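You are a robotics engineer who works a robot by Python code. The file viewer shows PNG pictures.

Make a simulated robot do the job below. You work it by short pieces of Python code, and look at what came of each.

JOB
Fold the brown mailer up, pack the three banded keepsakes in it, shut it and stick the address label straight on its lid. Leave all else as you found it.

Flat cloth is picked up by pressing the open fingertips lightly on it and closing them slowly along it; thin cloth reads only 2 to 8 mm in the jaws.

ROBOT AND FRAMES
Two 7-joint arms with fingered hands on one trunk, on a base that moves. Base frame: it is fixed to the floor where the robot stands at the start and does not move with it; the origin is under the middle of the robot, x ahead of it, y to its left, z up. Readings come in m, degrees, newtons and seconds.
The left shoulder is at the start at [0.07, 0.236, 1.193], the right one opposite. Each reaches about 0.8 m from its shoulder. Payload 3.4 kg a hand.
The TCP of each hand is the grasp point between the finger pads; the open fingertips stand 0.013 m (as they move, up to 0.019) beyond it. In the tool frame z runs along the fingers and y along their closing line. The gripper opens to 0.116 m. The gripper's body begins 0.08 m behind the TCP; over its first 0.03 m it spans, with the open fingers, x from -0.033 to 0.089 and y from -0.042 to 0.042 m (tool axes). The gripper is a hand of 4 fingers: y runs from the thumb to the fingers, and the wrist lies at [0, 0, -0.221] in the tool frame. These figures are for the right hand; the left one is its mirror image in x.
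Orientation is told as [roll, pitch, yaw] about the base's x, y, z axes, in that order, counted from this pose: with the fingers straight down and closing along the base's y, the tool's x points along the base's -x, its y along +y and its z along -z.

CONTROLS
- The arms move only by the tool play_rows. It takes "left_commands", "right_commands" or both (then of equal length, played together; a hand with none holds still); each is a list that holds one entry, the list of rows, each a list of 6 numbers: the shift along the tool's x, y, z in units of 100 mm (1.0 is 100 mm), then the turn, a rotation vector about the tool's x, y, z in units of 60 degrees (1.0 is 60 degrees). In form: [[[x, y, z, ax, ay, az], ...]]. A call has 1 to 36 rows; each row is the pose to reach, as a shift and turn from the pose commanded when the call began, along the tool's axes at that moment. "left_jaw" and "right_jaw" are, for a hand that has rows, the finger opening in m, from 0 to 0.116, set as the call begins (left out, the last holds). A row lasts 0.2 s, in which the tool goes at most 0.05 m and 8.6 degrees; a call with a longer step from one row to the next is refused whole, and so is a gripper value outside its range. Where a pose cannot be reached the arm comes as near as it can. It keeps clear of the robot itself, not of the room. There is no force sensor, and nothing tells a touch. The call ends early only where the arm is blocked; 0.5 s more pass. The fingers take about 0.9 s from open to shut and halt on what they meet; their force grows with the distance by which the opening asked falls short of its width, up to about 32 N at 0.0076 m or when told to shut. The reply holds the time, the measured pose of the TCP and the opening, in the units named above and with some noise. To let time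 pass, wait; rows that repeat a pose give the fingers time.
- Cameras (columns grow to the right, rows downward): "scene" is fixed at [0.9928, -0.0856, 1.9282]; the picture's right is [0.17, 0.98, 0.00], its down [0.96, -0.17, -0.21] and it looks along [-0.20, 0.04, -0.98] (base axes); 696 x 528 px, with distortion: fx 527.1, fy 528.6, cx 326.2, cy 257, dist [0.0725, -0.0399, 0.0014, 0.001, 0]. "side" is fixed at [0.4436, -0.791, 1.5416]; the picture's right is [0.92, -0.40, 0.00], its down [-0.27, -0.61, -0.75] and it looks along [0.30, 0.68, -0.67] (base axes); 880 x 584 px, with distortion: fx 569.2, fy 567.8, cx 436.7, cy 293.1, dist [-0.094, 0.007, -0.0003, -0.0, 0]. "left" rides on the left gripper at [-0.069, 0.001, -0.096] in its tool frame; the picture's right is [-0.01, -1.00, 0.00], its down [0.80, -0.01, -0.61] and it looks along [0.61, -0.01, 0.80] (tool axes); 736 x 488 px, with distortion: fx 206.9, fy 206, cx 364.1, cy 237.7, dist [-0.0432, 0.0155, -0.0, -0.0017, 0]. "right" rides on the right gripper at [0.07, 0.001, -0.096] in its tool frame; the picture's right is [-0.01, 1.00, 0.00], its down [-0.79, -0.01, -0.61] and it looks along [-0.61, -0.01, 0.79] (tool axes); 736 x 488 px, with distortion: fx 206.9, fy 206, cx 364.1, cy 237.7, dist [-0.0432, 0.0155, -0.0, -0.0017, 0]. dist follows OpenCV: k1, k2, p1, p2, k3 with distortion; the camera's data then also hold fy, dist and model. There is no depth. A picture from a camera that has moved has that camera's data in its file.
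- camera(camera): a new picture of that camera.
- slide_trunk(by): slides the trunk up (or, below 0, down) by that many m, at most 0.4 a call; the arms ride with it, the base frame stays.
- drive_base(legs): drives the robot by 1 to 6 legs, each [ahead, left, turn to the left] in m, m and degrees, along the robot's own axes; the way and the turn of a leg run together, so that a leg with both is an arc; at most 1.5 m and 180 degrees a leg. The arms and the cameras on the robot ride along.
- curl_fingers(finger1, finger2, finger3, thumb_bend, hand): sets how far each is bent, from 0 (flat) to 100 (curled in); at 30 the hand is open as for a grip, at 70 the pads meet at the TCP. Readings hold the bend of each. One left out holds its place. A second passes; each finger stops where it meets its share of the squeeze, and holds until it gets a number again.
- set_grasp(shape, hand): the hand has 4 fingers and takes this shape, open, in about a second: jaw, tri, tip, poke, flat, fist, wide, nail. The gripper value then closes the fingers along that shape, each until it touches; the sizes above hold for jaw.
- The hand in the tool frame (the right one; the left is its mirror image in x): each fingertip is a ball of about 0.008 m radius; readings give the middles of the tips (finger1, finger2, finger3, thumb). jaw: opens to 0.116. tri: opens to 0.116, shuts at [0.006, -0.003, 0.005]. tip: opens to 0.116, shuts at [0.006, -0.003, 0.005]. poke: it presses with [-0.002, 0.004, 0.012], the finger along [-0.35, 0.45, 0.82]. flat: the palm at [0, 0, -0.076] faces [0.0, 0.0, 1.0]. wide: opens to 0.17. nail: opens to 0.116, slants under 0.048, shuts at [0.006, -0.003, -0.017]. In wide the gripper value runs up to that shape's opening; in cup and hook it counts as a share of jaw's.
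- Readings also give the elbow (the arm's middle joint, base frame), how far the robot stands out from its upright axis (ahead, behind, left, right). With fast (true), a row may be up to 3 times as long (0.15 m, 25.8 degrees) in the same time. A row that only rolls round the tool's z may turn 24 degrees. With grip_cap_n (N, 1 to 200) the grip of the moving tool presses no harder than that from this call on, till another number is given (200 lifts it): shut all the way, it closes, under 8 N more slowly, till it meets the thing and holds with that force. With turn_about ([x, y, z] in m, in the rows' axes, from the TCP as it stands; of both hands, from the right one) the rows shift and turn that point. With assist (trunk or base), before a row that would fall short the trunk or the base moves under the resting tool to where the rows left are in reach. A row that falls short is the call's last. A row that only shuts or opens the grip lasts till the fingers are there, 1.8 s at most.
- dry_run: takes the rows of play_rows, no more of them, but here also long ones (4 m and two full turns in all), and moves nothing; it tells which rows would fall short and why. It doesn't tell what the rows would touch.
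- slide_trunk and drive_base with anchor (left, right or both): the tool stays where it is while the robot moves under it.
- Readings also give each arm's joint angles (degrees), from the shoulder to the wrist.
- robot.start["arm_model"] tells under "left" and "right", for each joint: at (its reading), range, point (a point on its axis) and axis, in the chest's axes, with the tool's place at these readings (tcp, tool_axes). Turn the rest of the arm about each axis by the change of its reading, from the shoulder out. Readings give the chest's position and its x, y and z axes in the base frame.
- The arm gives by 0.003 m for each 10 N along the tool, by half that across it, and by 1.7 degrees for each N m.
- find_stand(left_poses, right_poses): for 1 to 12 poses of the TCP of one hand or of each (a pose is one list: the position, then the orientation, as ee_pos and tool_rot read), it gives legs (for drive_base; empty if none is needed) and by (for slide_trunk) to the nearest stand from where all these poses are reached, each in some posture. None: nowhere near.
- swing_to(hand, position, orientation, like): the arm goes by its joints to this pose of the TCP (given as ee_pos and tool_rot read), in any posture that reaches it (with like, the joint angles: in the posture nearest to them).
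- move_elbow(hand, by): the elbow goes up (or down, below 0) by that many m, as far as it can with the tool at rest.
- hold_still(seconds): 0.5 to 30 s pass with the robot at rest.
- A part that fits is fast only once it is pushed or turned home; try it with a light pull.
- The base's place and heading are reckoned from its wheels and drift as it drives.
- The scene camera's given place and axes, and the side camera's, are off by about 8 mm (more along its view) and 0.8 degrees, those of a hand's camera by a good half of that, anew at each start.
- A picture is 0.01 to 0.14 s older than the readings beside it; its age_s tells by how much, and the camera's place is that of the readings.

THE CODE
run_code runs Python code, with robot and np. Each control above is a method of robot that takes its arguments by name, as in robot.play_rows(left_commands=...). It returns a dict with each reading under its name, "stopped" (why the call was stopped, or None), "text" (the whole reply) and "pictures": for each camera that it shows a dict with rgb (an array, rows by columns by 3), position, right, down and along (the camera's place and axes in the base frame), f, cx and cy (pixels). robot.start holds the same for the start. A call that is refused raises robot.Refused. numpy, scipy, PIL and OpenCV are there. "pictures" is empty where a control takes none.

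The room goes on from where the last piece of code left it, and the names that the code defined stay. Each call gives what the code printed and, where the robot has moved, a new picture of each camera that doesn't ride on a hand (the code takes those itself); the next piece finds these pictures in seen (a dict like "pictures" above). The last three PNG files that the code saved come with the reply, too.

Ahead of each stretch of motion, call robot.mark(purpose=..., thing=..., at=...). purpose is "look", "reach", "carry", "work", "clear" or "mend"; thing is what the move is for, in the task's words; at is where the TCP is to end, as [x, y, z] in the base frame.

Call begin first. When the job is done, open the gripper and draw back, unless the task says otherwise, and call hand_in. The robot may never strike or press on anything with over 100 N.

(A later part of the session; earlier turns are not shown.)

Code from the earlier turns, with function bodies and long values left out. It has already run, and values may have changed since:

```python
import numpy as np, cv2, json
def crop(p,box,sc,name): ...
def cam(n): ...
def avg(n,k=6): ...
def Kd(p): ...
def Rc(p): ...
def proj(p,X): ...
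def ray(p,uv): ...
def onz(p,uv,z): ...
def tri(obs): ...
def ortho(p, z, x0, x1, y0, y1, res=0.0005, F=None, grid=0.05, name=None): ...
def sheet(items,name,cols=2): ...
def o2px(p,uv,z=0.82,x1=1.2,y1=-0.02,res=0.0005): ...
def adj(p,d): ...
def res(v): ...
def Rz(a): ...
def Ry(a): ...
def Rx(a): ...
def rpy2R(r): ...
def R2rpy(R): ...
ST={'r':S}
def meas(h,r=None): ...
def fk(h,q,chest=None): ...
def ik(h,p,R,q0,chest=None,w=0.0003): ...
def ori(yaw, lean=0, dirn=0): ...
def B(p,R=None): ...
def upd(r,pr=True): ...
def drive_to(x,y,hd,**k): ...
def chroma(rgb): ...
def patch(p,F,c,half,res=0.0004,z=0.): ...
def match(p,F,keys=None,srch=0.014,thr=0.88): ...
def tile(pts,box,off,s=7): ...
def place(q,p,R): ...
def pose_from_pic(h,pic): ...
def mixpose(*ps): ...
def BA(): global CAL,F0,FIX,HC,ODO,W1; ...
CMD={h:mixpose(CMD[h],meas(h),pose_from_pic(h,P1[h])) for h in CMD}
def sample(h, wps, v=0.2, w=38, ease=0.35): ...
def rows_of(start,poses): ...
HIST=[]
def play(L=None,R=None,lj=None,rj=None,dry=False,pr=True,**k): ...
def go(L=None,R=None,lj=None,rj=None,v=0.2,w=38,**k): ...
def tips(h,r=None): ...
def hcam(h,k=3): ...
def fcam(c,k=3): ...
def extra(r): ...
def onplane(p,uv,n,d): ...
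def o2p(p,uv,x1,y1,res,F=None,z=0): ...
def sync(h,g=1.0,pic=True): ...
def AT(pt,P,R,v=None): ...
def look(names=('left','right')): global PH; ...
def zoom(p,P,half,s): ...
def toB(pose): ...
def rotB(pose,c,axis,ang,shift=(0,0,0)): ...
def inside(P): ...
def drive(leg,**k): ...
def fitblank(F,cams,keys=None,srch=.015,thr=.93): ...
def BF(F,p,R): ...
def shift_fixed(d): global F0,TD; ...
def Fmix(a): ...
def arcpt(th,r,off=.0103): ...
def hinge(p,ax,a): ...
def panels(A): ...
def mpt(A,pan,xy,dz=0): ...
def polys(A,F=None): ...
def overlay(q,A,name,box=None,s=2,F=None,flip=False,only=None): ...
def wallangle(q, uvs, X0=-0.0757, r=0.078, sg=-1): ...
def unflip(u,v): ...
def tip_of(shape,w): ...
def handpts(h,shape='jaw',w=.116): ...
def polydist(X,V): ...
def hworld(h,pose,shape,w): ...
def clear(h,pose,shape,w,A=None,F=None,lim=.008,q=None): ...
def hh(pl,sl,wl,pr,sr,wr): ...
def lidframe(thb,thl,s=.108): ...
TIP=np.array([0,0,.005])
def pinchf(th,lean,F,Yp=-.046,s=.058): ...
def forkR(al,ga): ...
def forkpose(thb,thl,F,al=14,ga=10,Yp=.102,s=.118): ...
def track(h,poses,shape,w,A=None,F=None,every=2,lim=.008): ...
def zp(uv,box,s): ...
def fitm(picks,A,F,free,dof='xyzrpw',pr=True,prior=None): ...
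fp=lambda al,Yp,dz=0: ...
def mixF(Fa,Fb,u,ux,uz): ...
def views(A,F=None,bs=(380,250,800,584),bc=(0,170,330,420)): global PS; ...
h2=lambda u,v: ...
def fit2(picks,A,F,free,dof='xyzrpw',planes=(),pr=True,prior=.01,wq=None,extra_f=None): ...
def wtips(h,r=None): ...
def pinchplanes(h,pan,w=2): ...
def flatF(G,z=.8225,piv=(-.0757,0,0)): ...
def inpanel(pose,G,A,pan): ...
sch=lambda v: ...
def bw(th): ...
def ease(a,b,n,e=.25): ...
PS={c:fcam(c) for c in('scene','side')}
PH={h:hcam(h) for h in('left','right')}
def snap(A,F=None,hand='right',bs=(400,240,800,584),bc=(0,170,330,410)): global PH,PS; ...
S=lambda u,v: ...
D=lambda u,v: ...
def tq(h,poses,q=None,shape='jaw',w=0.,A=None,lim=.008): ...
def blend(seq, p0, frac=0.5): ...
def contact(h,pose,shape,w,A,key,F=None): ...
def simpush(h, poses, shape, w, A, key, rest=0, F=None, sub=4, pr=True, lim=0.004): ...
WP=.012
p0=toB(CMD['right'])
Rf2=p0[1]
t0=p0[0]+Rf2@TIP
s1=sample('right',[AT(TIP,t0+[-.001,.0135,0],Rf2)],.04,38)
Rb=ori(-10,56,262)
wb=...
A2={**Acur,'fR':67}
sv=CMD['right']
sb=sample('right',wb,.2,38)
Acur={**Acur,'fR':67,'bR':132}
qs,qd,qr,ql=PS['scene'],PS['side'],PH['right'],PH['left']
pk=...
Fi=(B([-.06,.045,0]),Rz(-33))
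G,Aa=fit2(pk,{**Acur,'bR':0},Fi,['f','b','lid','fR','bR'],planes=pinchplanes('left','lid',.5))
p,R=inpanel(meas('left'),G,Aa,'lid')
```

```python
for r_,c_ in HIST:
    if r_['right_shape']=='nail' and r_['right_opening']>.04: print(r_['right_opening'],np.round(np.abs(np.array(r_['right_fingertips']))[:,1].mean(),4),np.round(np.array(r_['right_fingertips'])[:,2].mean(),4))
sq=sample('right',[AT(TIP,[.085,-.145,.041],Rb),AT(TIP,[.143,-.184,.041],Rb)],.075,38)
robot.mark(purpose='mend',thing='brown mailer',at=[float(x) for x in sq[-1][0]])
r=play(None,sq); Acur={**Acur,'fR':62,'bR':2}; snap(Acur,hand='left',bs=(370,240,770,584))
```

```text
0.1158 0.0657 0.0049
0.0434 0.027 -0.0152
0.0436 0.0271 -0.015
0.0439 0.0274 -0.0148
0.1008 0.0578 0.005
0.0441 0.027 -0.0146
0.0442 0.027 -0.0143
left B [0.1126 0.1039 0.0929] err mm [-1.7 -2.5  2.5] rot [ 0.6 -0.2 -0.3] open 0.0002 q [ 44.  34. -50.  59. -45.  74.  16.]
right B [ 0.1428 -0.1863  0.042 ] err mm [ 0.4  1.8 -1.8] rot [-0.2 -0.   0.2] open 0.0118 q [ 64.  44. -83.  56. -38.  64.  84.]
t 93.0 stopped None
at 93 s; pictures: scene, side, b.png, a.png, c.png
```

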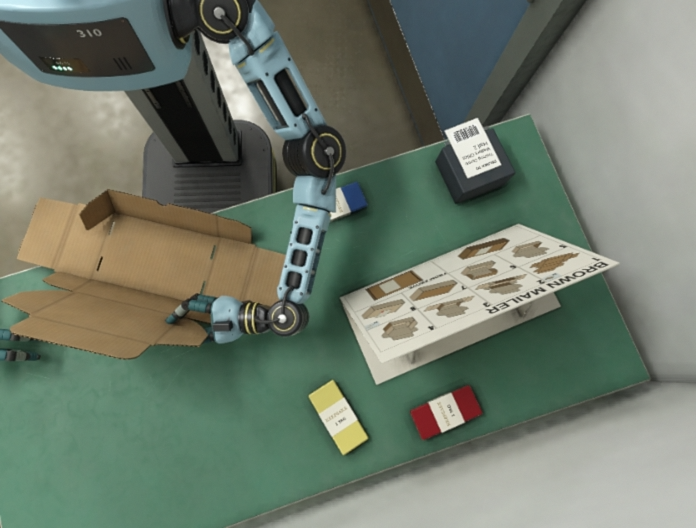

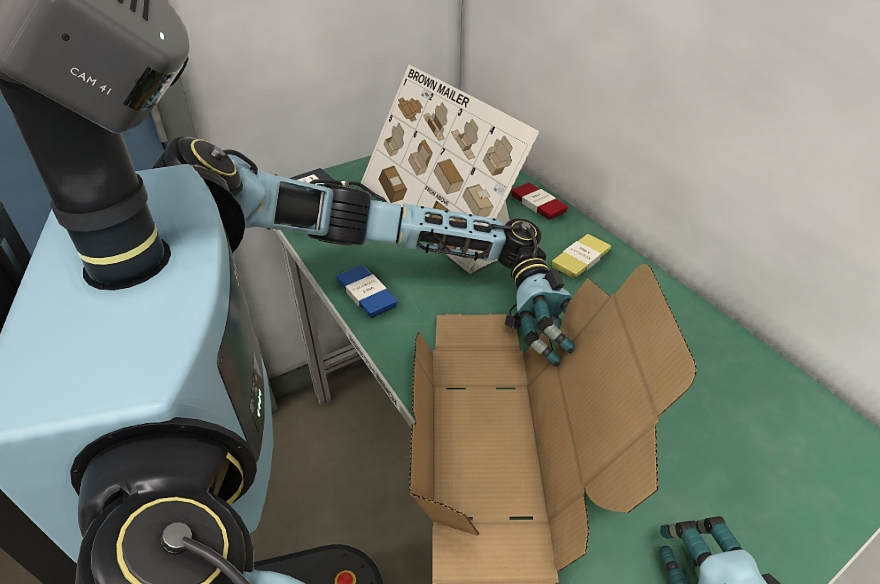

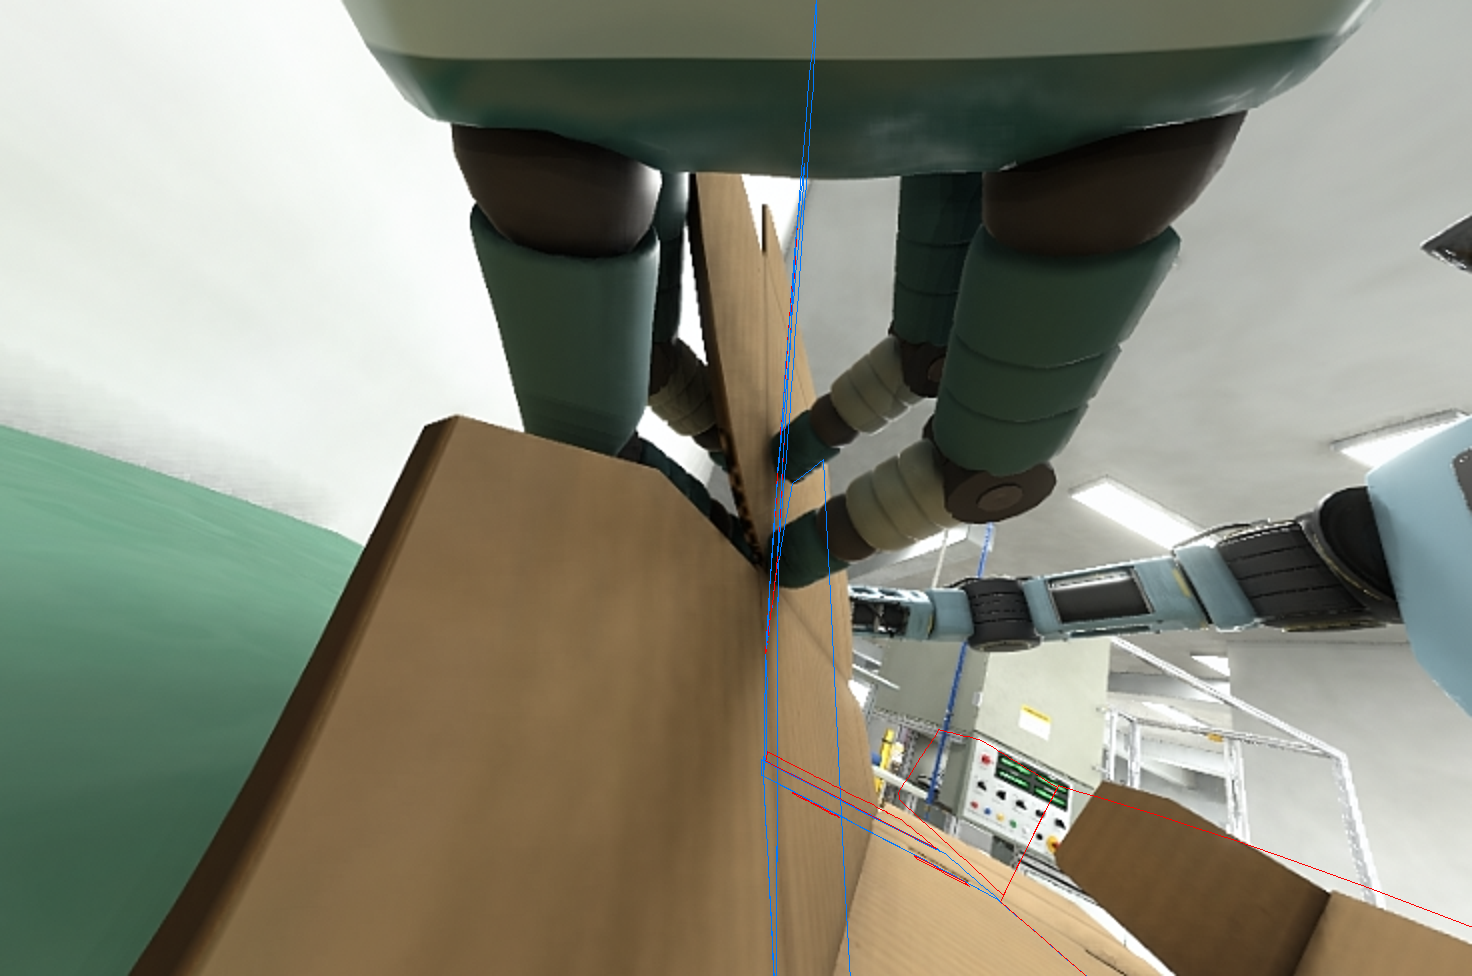

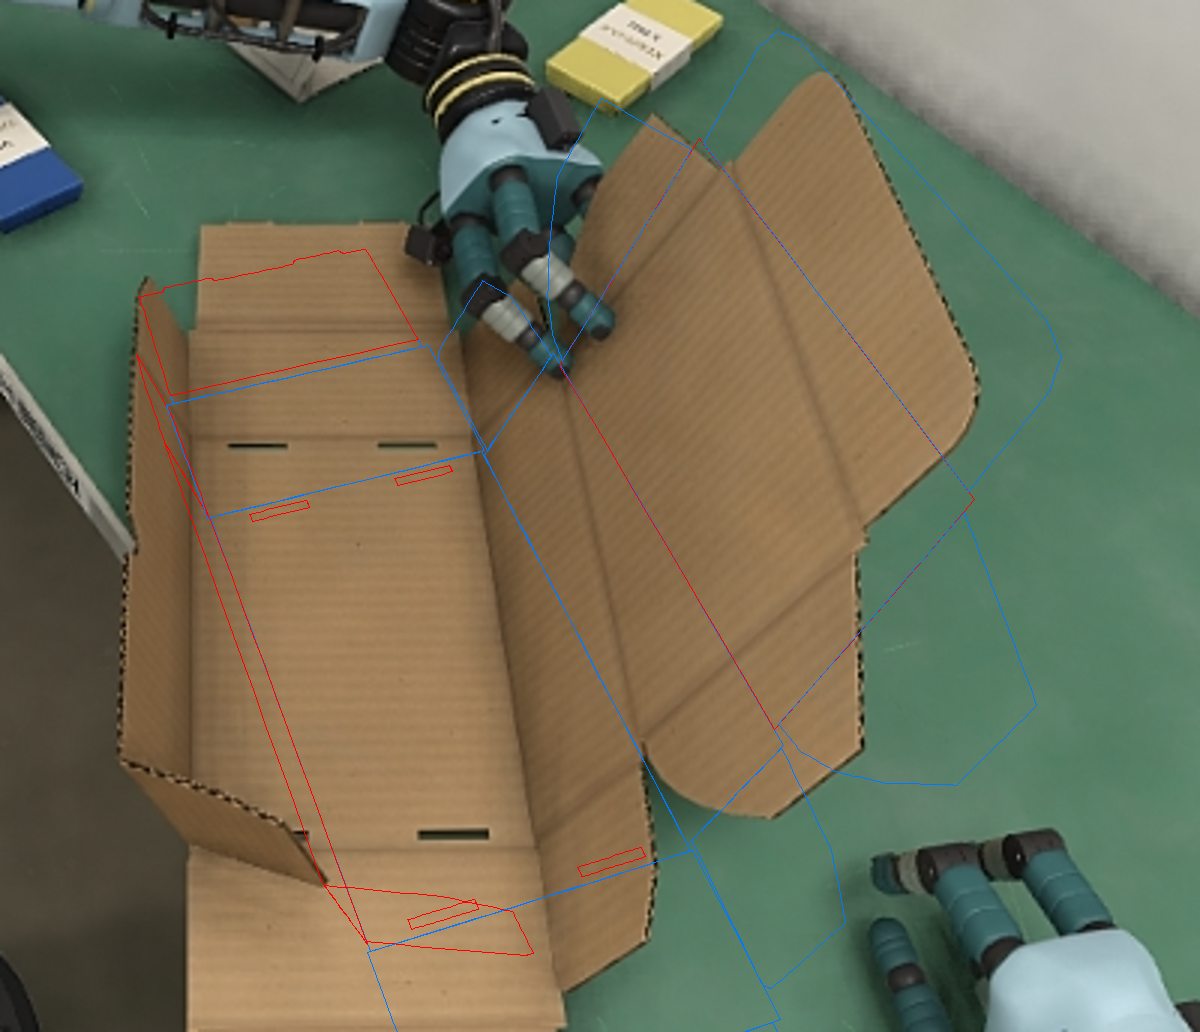

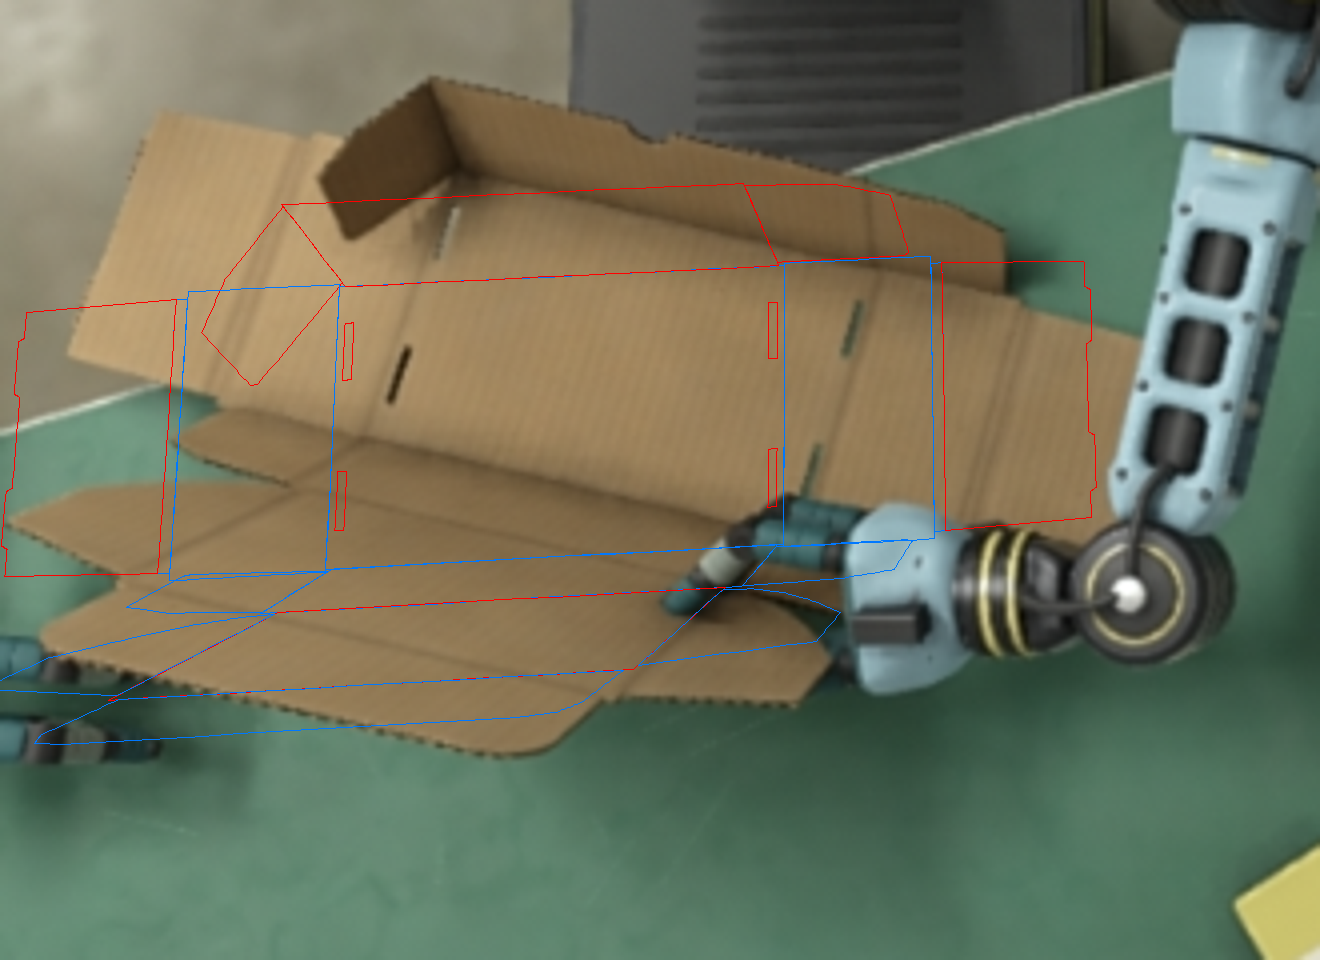

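```python
qs,qd,qr,ql=PS['scene'],PS['side'],PH['right'],PH['left']
D=lambda u,v:zp((u,v),(370,240),3)
pk=[(qs,S(852,328),'base',(-.04,.112)),(qs,S(812,472),'base',(.04,.112)),(qs,S(448,234),'base',(-.04,-.112)),(qs,S(399,375),'base',(.04,-.112)),(qs,S(68,354),'iR',(.070,-.280)),(qs,S(160,112),'iR',(-.070,-.280)),
(qd,D(257,446),'base',(-.04,.112)),(qd,D(407,445),'base',(.04,.112)),(qd,D(453,834),'base',(.04,-.112)),(qd,D(202,227),'iL',(-.070,.280)),
(qd,D(647,940),'bR',(.137,-.1865)),(qd,D(644,745),'lid',(.1535,-.107)),(qd,D(862,749),'dR',(.271,-.1765)),(qd,D(772,818),'dR',(.22,-.1765)),(qd,D(653,115),'dL',(.271,.1765)),(qs,S(6,524),'dR',(.271,-.1765)),(qs,S(796,707),'dL',(.271,.1765)),(qs,S(171,444),'bR',(.137,-.1865)),(qd,D(866,538),'lid',(.302,-.107)),(qd,D(733,165),'lid',(.302,.107)),
(qs,S(432,76),'f',(-.1535,-.115)),(qd,D(120,762),'f',(-.1535,-.115)),(qs,S(1005,231),'fL',(-.137,.1865)),(qs,S(349,240),'fR',(-.0815,-.185)),(qd,D(328,884),'fR',(-.0815,-.185)),(qs,S(319,180),'fR',(-.137,-.1865))]
Fi=(B([-.04,.035,0]),Rz(-24))
G,Aa=fit2(pk,Acur,Fi,['f','b','lid','fR','bR','dL','dR'],planes=pinchplanes('left','lid',.5),prior=.1)
overlay(ql,Aa,'b.png',F=G,flip=True); overlay(qd,Aa,'a.png',(370,240,770,584),3,F=G); overlay(qr,Aa,'c.png',F=G,flip=True)
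p,R=inpanel(meas('left'),G,Aa,'lid'); print('left tip in lid',(p+R@TIP).round(4),R.round(3).T,ST['r']['left_fingertips'])
print('inside',inside(np.array([G[0]+G[1]@p for p in ([0,0,0],[.0757,-.118,0],[-.0757,-.118,0],[-.0757,.118,0])])).round(3))
```

```text
pose [ 0.6986 -0.4075  0.8246] [ -1.35   0.1  -23.57] {'f': 68.3, 'b': 62.5, 'lid': 3.6, 'fR': 62.7, 'bR': 1.4, 'dL': 2.6, 'dR': 2.1} res [0.7 0.3 0.1 0.6 1.2 0.4 0.1 0.3 0.5 2.2 0.3 1.9 0.6 0.3 1.3 0.5 0.5 0.8 1.1 1.6 0.9 0.7 0.3 0.4 1.  0.7] [1.2 0.9]
left tip in lid [0.1782 0.0973 0.0017] [[ 0.994 -0.1   -0.041]
 [ 0.01  -0.295  0.956]
 [-0.108 -0.95  -0.292]] [[-0.0189, 0.0041, 0.0021], [0.0186, 0.0045, 0.0033], [0.0192, -0.0056, 0.0063], [-0.0188, -0.0078, 0.0046]]
inside [ 0.063  0.066 -0.063  0.06 ]
at 93 s; pictures: b.png, a.png, c.png
```

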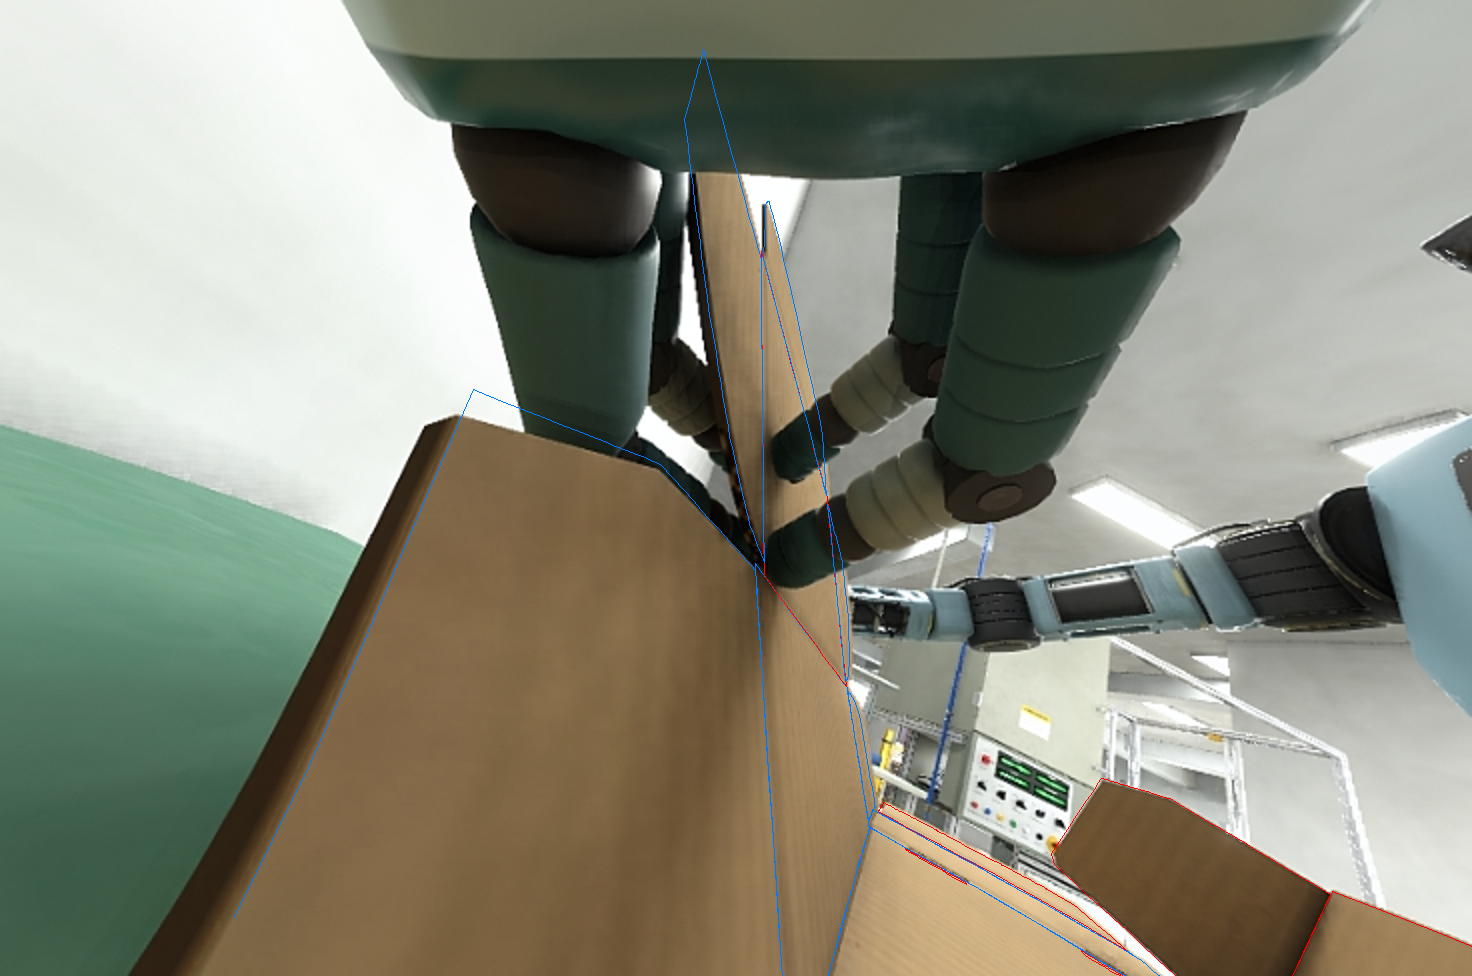

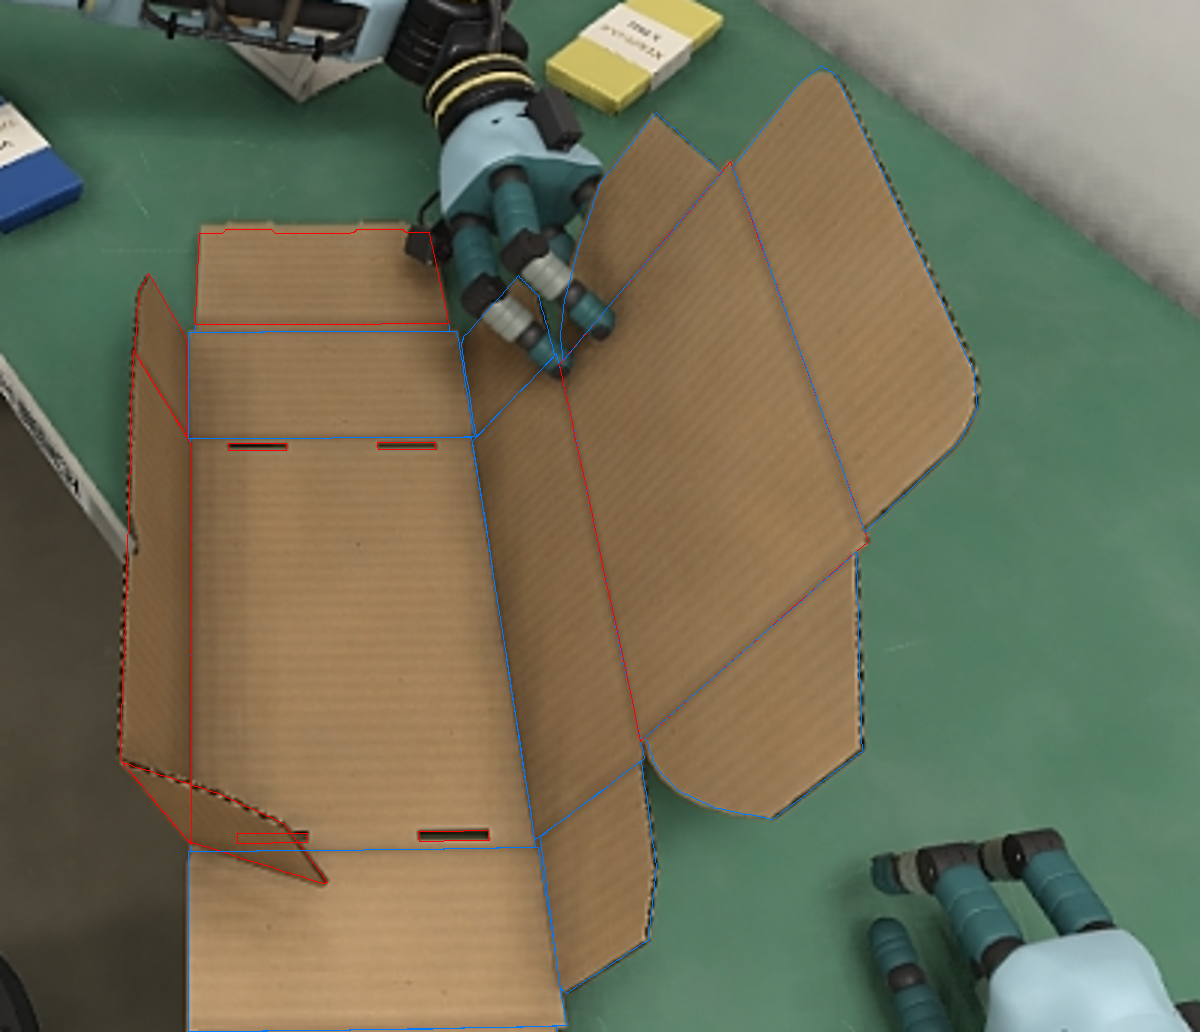

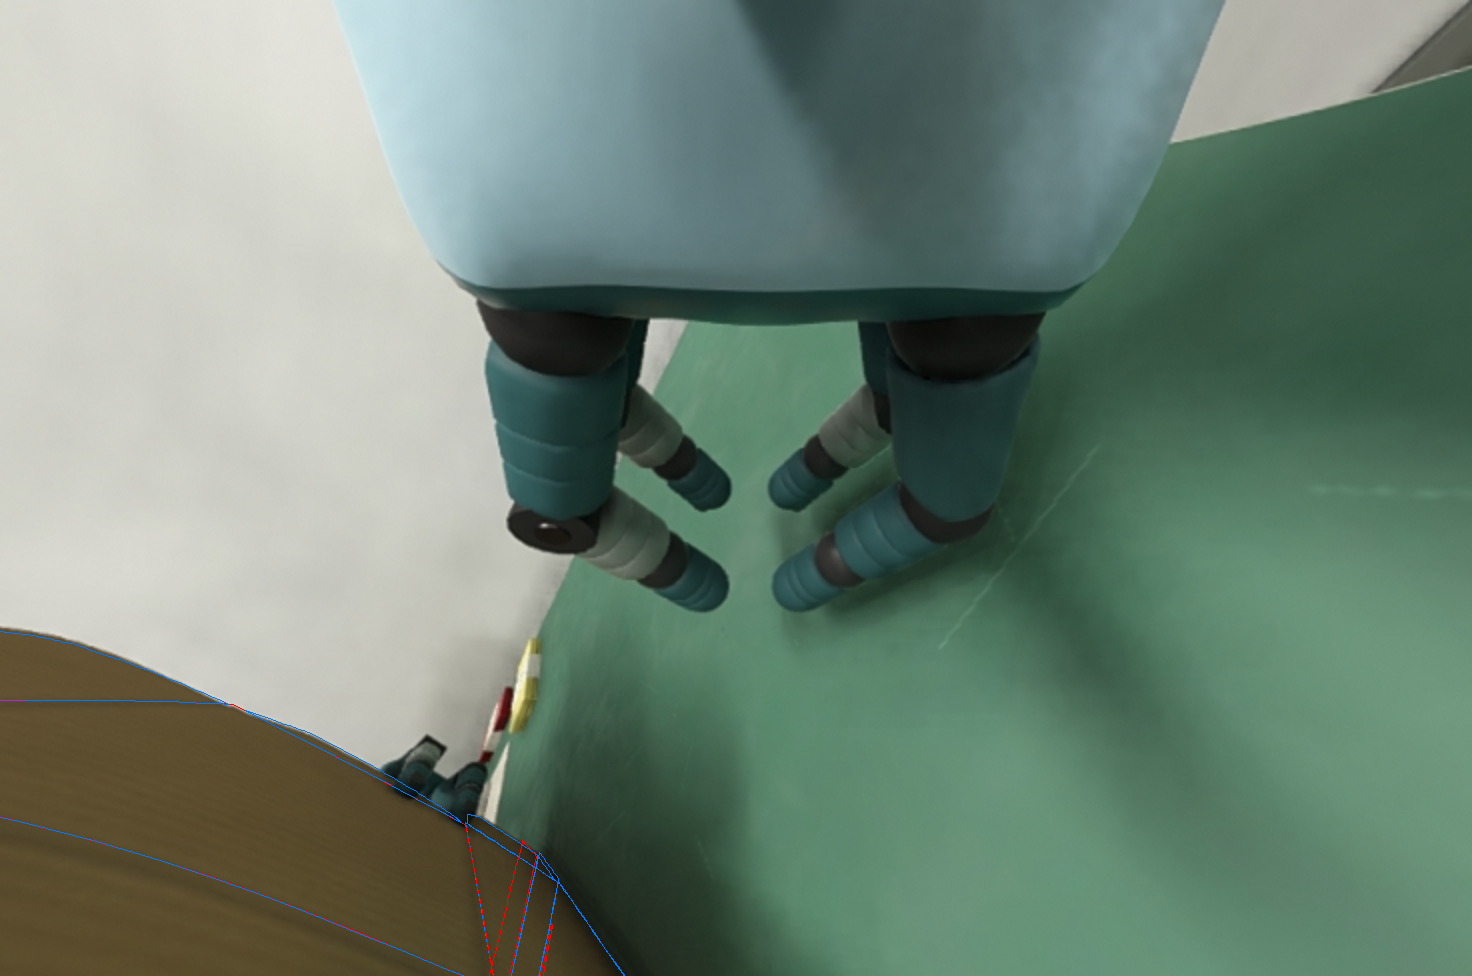

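```python
Gc=flatF(G,piv=(.0757,.1,0)); Fg=(np.array([.724,-.445,.8225]),Rz(-7))
def carry(pose,Fa,Fb,dz=0):
    Q=Fb[1]@Fa[1].T; return Fb[0]+Q@(pose[0]-Fa[0])+[0,0,dz],Q@pose[1]
Le=carry(CMD['left'],Gc,Fg,.003); print((Le[0]-CMD['left'][0]).round(4))
Ls=sample('left',[Le],.05,13)
track('left',Ls,'jaw',0,None,None,every=3)
robot.mark(purpose='mend',thing='brown mailer',at=[float(x) for x in Ls[-1][0]])
r=play(Ls,None); F0=Fg; Acur={**Aa,'b':65}; snap(Acur,hand='right',bs=(400,240,800,584))
```

```text
[0.0047 0.004  0.003 ]
  l 0 [ 44.  33. -50.  57. -45.  75.  15.] 0.0 0.0 []
  l 3 [ 40.  37. -48.  66. -44.  65.  18.] 0.0 0.0 []
  l 6 [ 35.  41. -47.  75. -44.  55.  20.] 0.0 0.0 []
  l 8 [ 33.  42. -46.  78. -44.  51.  21.] 0.0 0.0 []
left B [0.1181 0.1097 0.0958] err mm [-0.4 -1.4  2.4] rot [-0.1 -0.1 -0.1] open 0.0001 q [ 32.  43. -46.  80. -44.  51.  21.]
right B [ 0.1429 -0.1863  0.0418] err mm [ 0.5  1.8 -2. ] rot [-0.3  0.   0.1] open 0.0114 q [ 64.  44. -83.  55. -38.  64.  84.]
t 96.1 stopped None
at 96 s; pictures: scene, side, b.png, a.png, c.png
```

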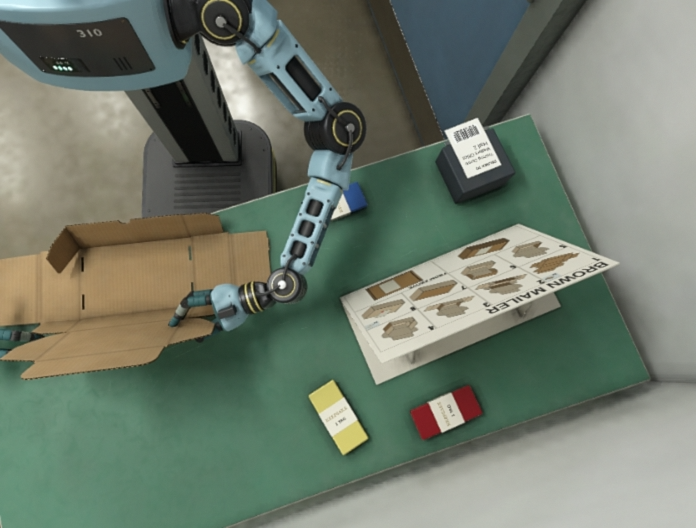

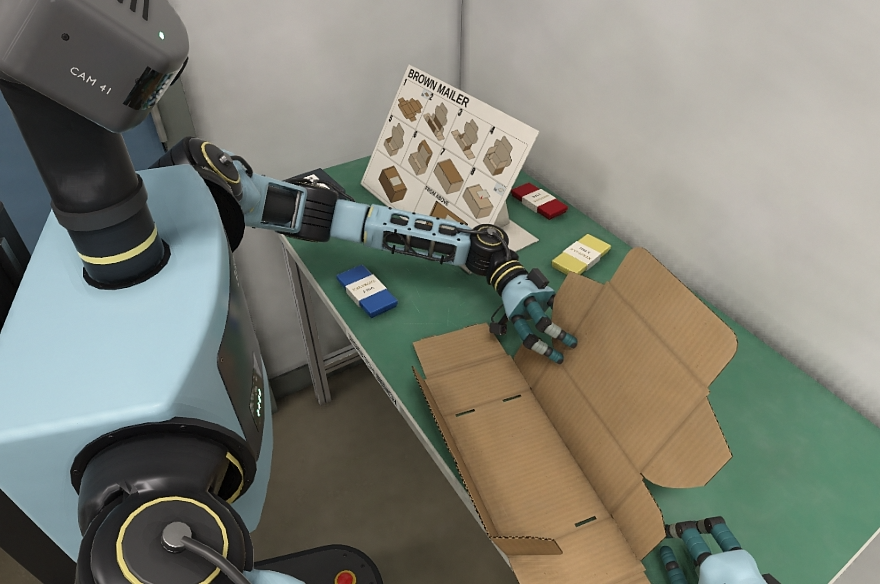

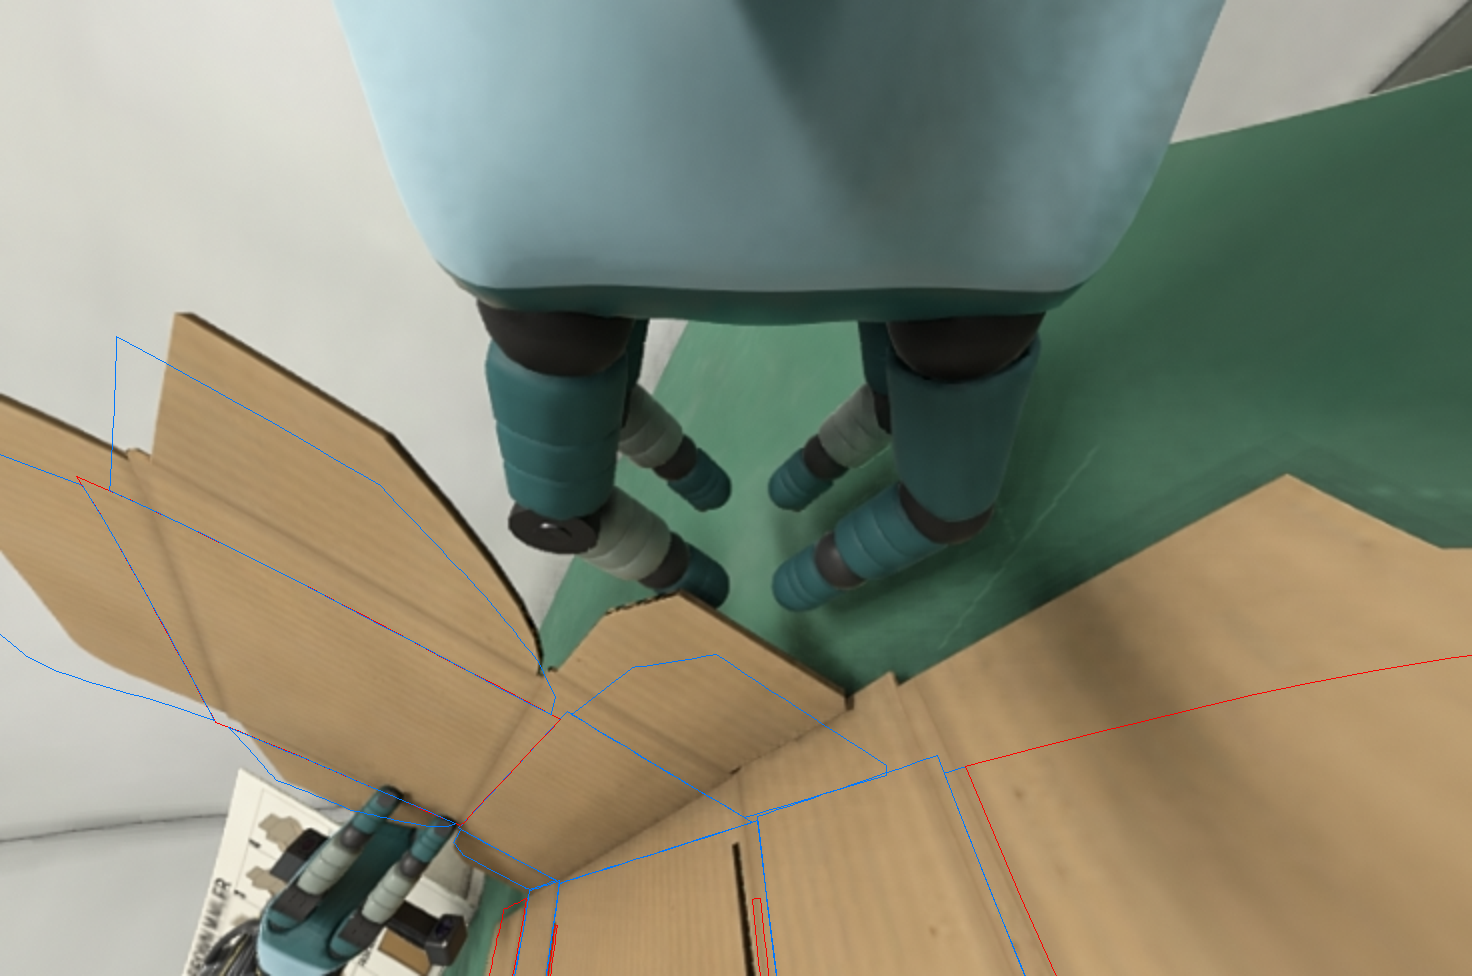

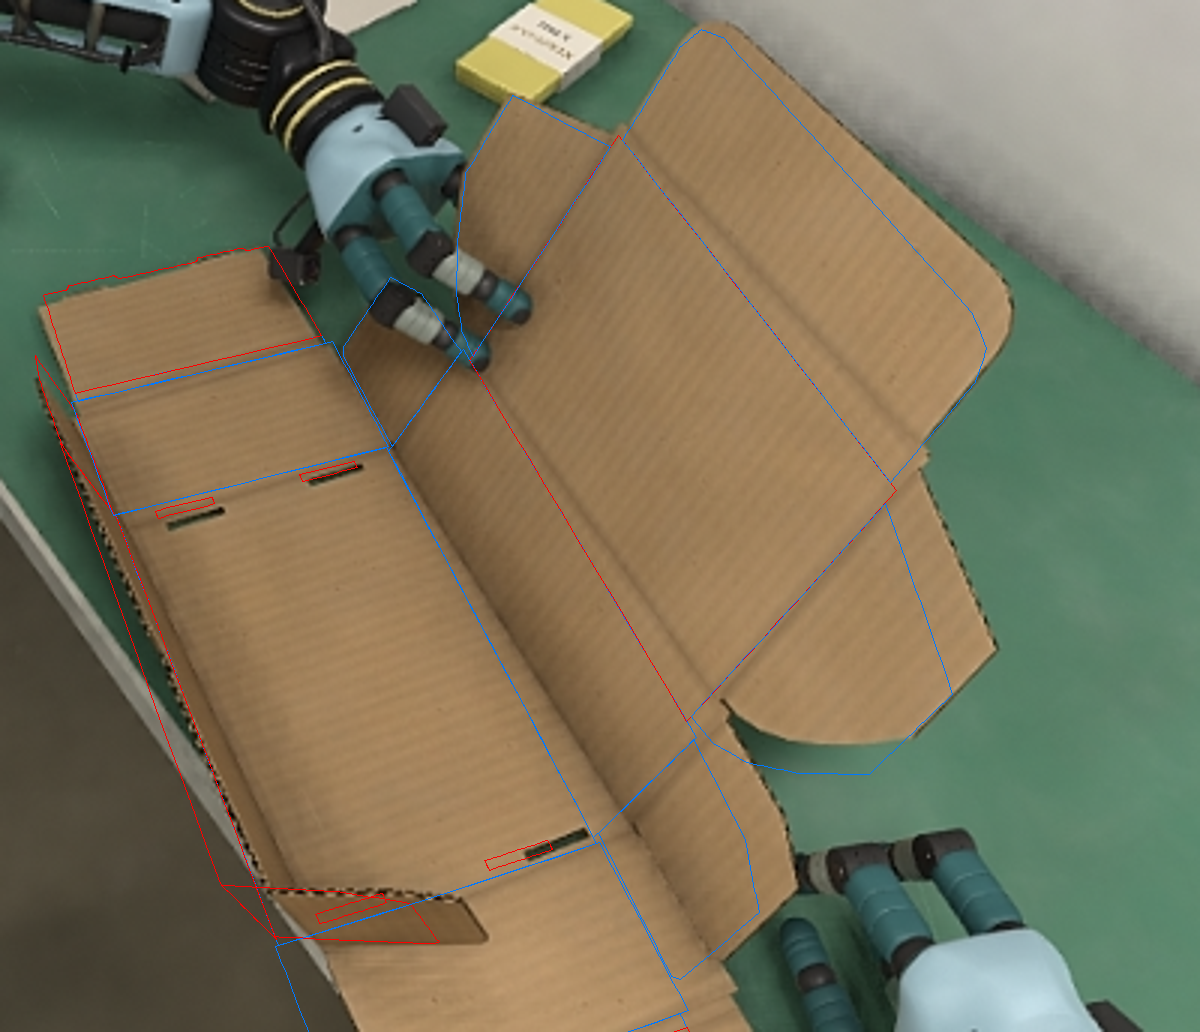

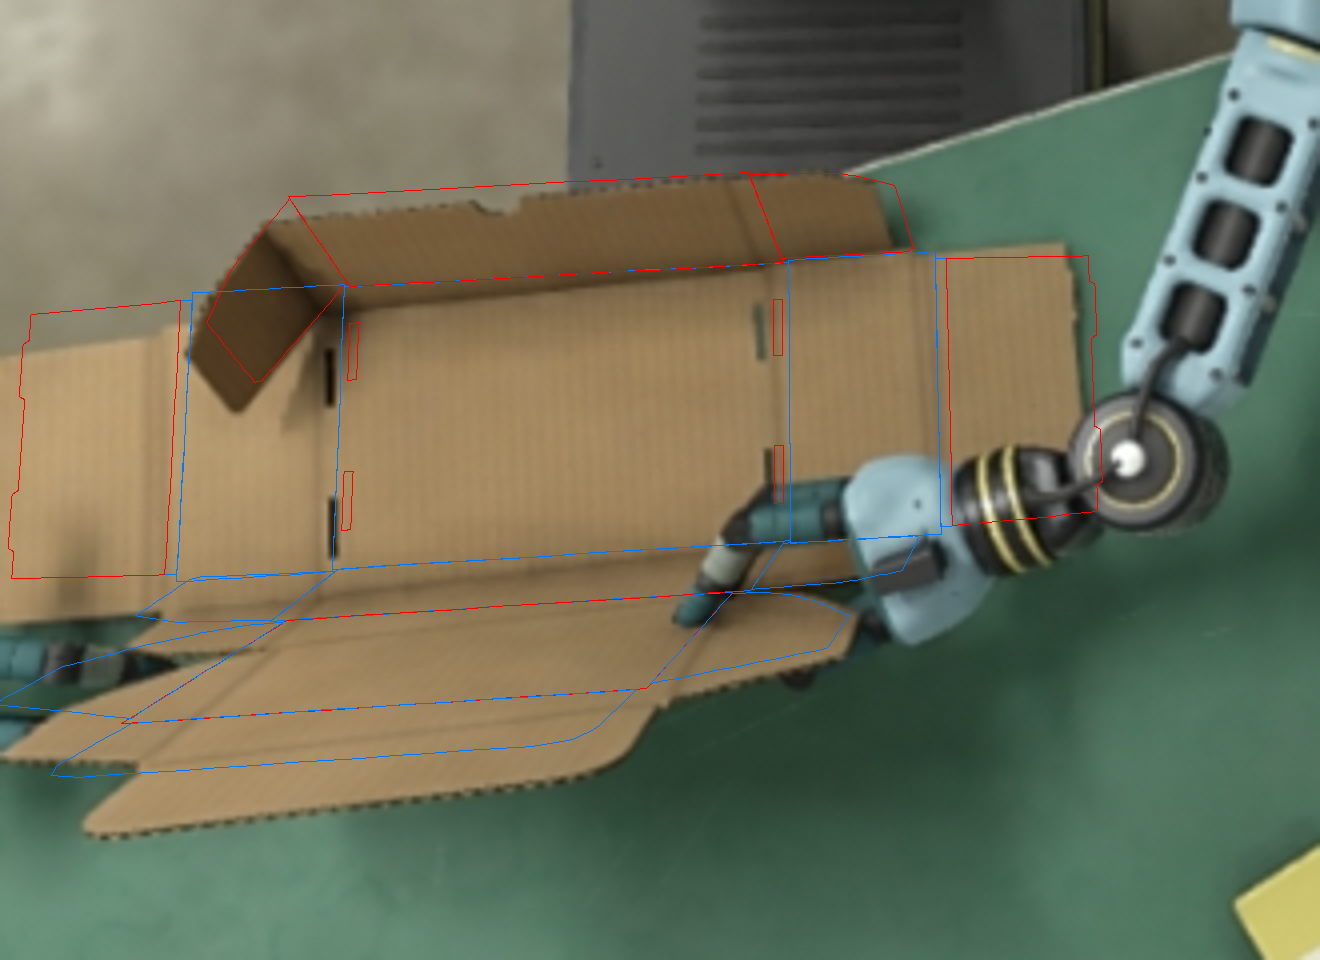

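```python
qs,qd,qr,ql=PS['scene'],PS['side'],PH['right'],PH['left']
D=lambda u,v:zp((u,v),(400,240),3)
pk=[(qs,S(759,332),'base',(-.04,.112)),(qs,S(329,377),'base',(-.04,-.112)),(qs,S(333,526),'base',(.04,-.112)),(qs,S(1064,243),'iL',(-.070,.280)),
(qd,D(196,518),'base',(-.04,.112)),(qd,D(336,474),'base',(.04,.112)),(qd,D(557,843),'base',(.04,-.112)),(qd,D(38,307),'iL',(-.070,.280)),(qr,unflip(737,844),'base',(.0555,-.112)),(qr,unflip(891,673),'oR',(.077,-.197)),(qr,unflip(1287,474),'iR',(.070,-.280)),
(qd,D(797,887),'bR',(.137,-.1865)),(qr,unflip(681,594),'bR',(.137,-.1865)),(qd,D(722,700),'lid',(.1535,-.107)),(qd,D(997,649),'dR',(.271,-.1765)),(qd,D(912,739),'dR',(.22,-.1765)),(qr,unflip(178,313),'dR',(.271,-.1765)),(qr,unflip(387,435),'dR',(.22,-.1765)),(qd,D(929,457),'lid',(.302,-.107)),
(qs,S(265,224),'f',(-.1535,-.115)),(qd,D(268,888),'f',(-.1535,-.115)),(qs,S(236,413),'fR',(-.0815,-.185)),(qd,D(488,940),'fR',(-.0815,-.185)),(qs,S(186,354),'fR',(-.137,-.1865))]
G,Aa=fit2(pk,Acur,(B([.005,-.008,0]),Rz(-4)),['f','b','lid','fR','bR','dR'],planes=pinchplanes('left','lid',.5),prior=.1)
overlay(ql,Aa,'b.png',F=G,flip=True); overlay(qd,Aa,'a.png',(400,240,800,584),3,F=G); overlay(qr,Aa,'c.png',F=G,flip=True)
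p,R=inpanel(meas('left'),G,Aa,'lid'); print('left tip in lid',(p+R@TIP).round(4),R.round(3).T)
print('inside',inside(np.array([G[0]+G[1]@p for p in ([0,0,0],[-.07,-.28,0],[-.055,-.26,0],[-.0757,-.118,0],[-.0757,.118,0])])).round(3), contact('right',meas('right'),'jaw',WP,Aa,'bR',G))
```

```text
pose [ 0.7318 -0.4518  0.8266] [-1.12  0.28 -3.69] {'f': 68.5, 'b': 64.6, 'lid': 2.5, 'fR': 62.0, 'bR': 5.1, 'dR': 3.1} res [0.6 0.5 0.5 1.1 0.9 0.5 1.  1.6 1.7 0.6 0.5 0.3 1.9 1.4 1.5 0.4 1.2 0.3 0.6 1.5 0.2 0.3 1.6 0.9] [0.8 0.3]
left tip in lid [0.1781 0.0983 0.0009] [[ 0.993 -0.109 -0.048]
 [ 0.021 -0.24   0.97 ]
 [-0.117 -0.965 -0.236]]
inside [ 0.09  -0.035 -0.016 -0.008  0.039] (np.float64(-0.002075206094966556), np.str_('mid+c'), array([ 0.1422, -0.1829, -0.0079]))
at 96 s; pictures: b.png, a.png, c.png
```

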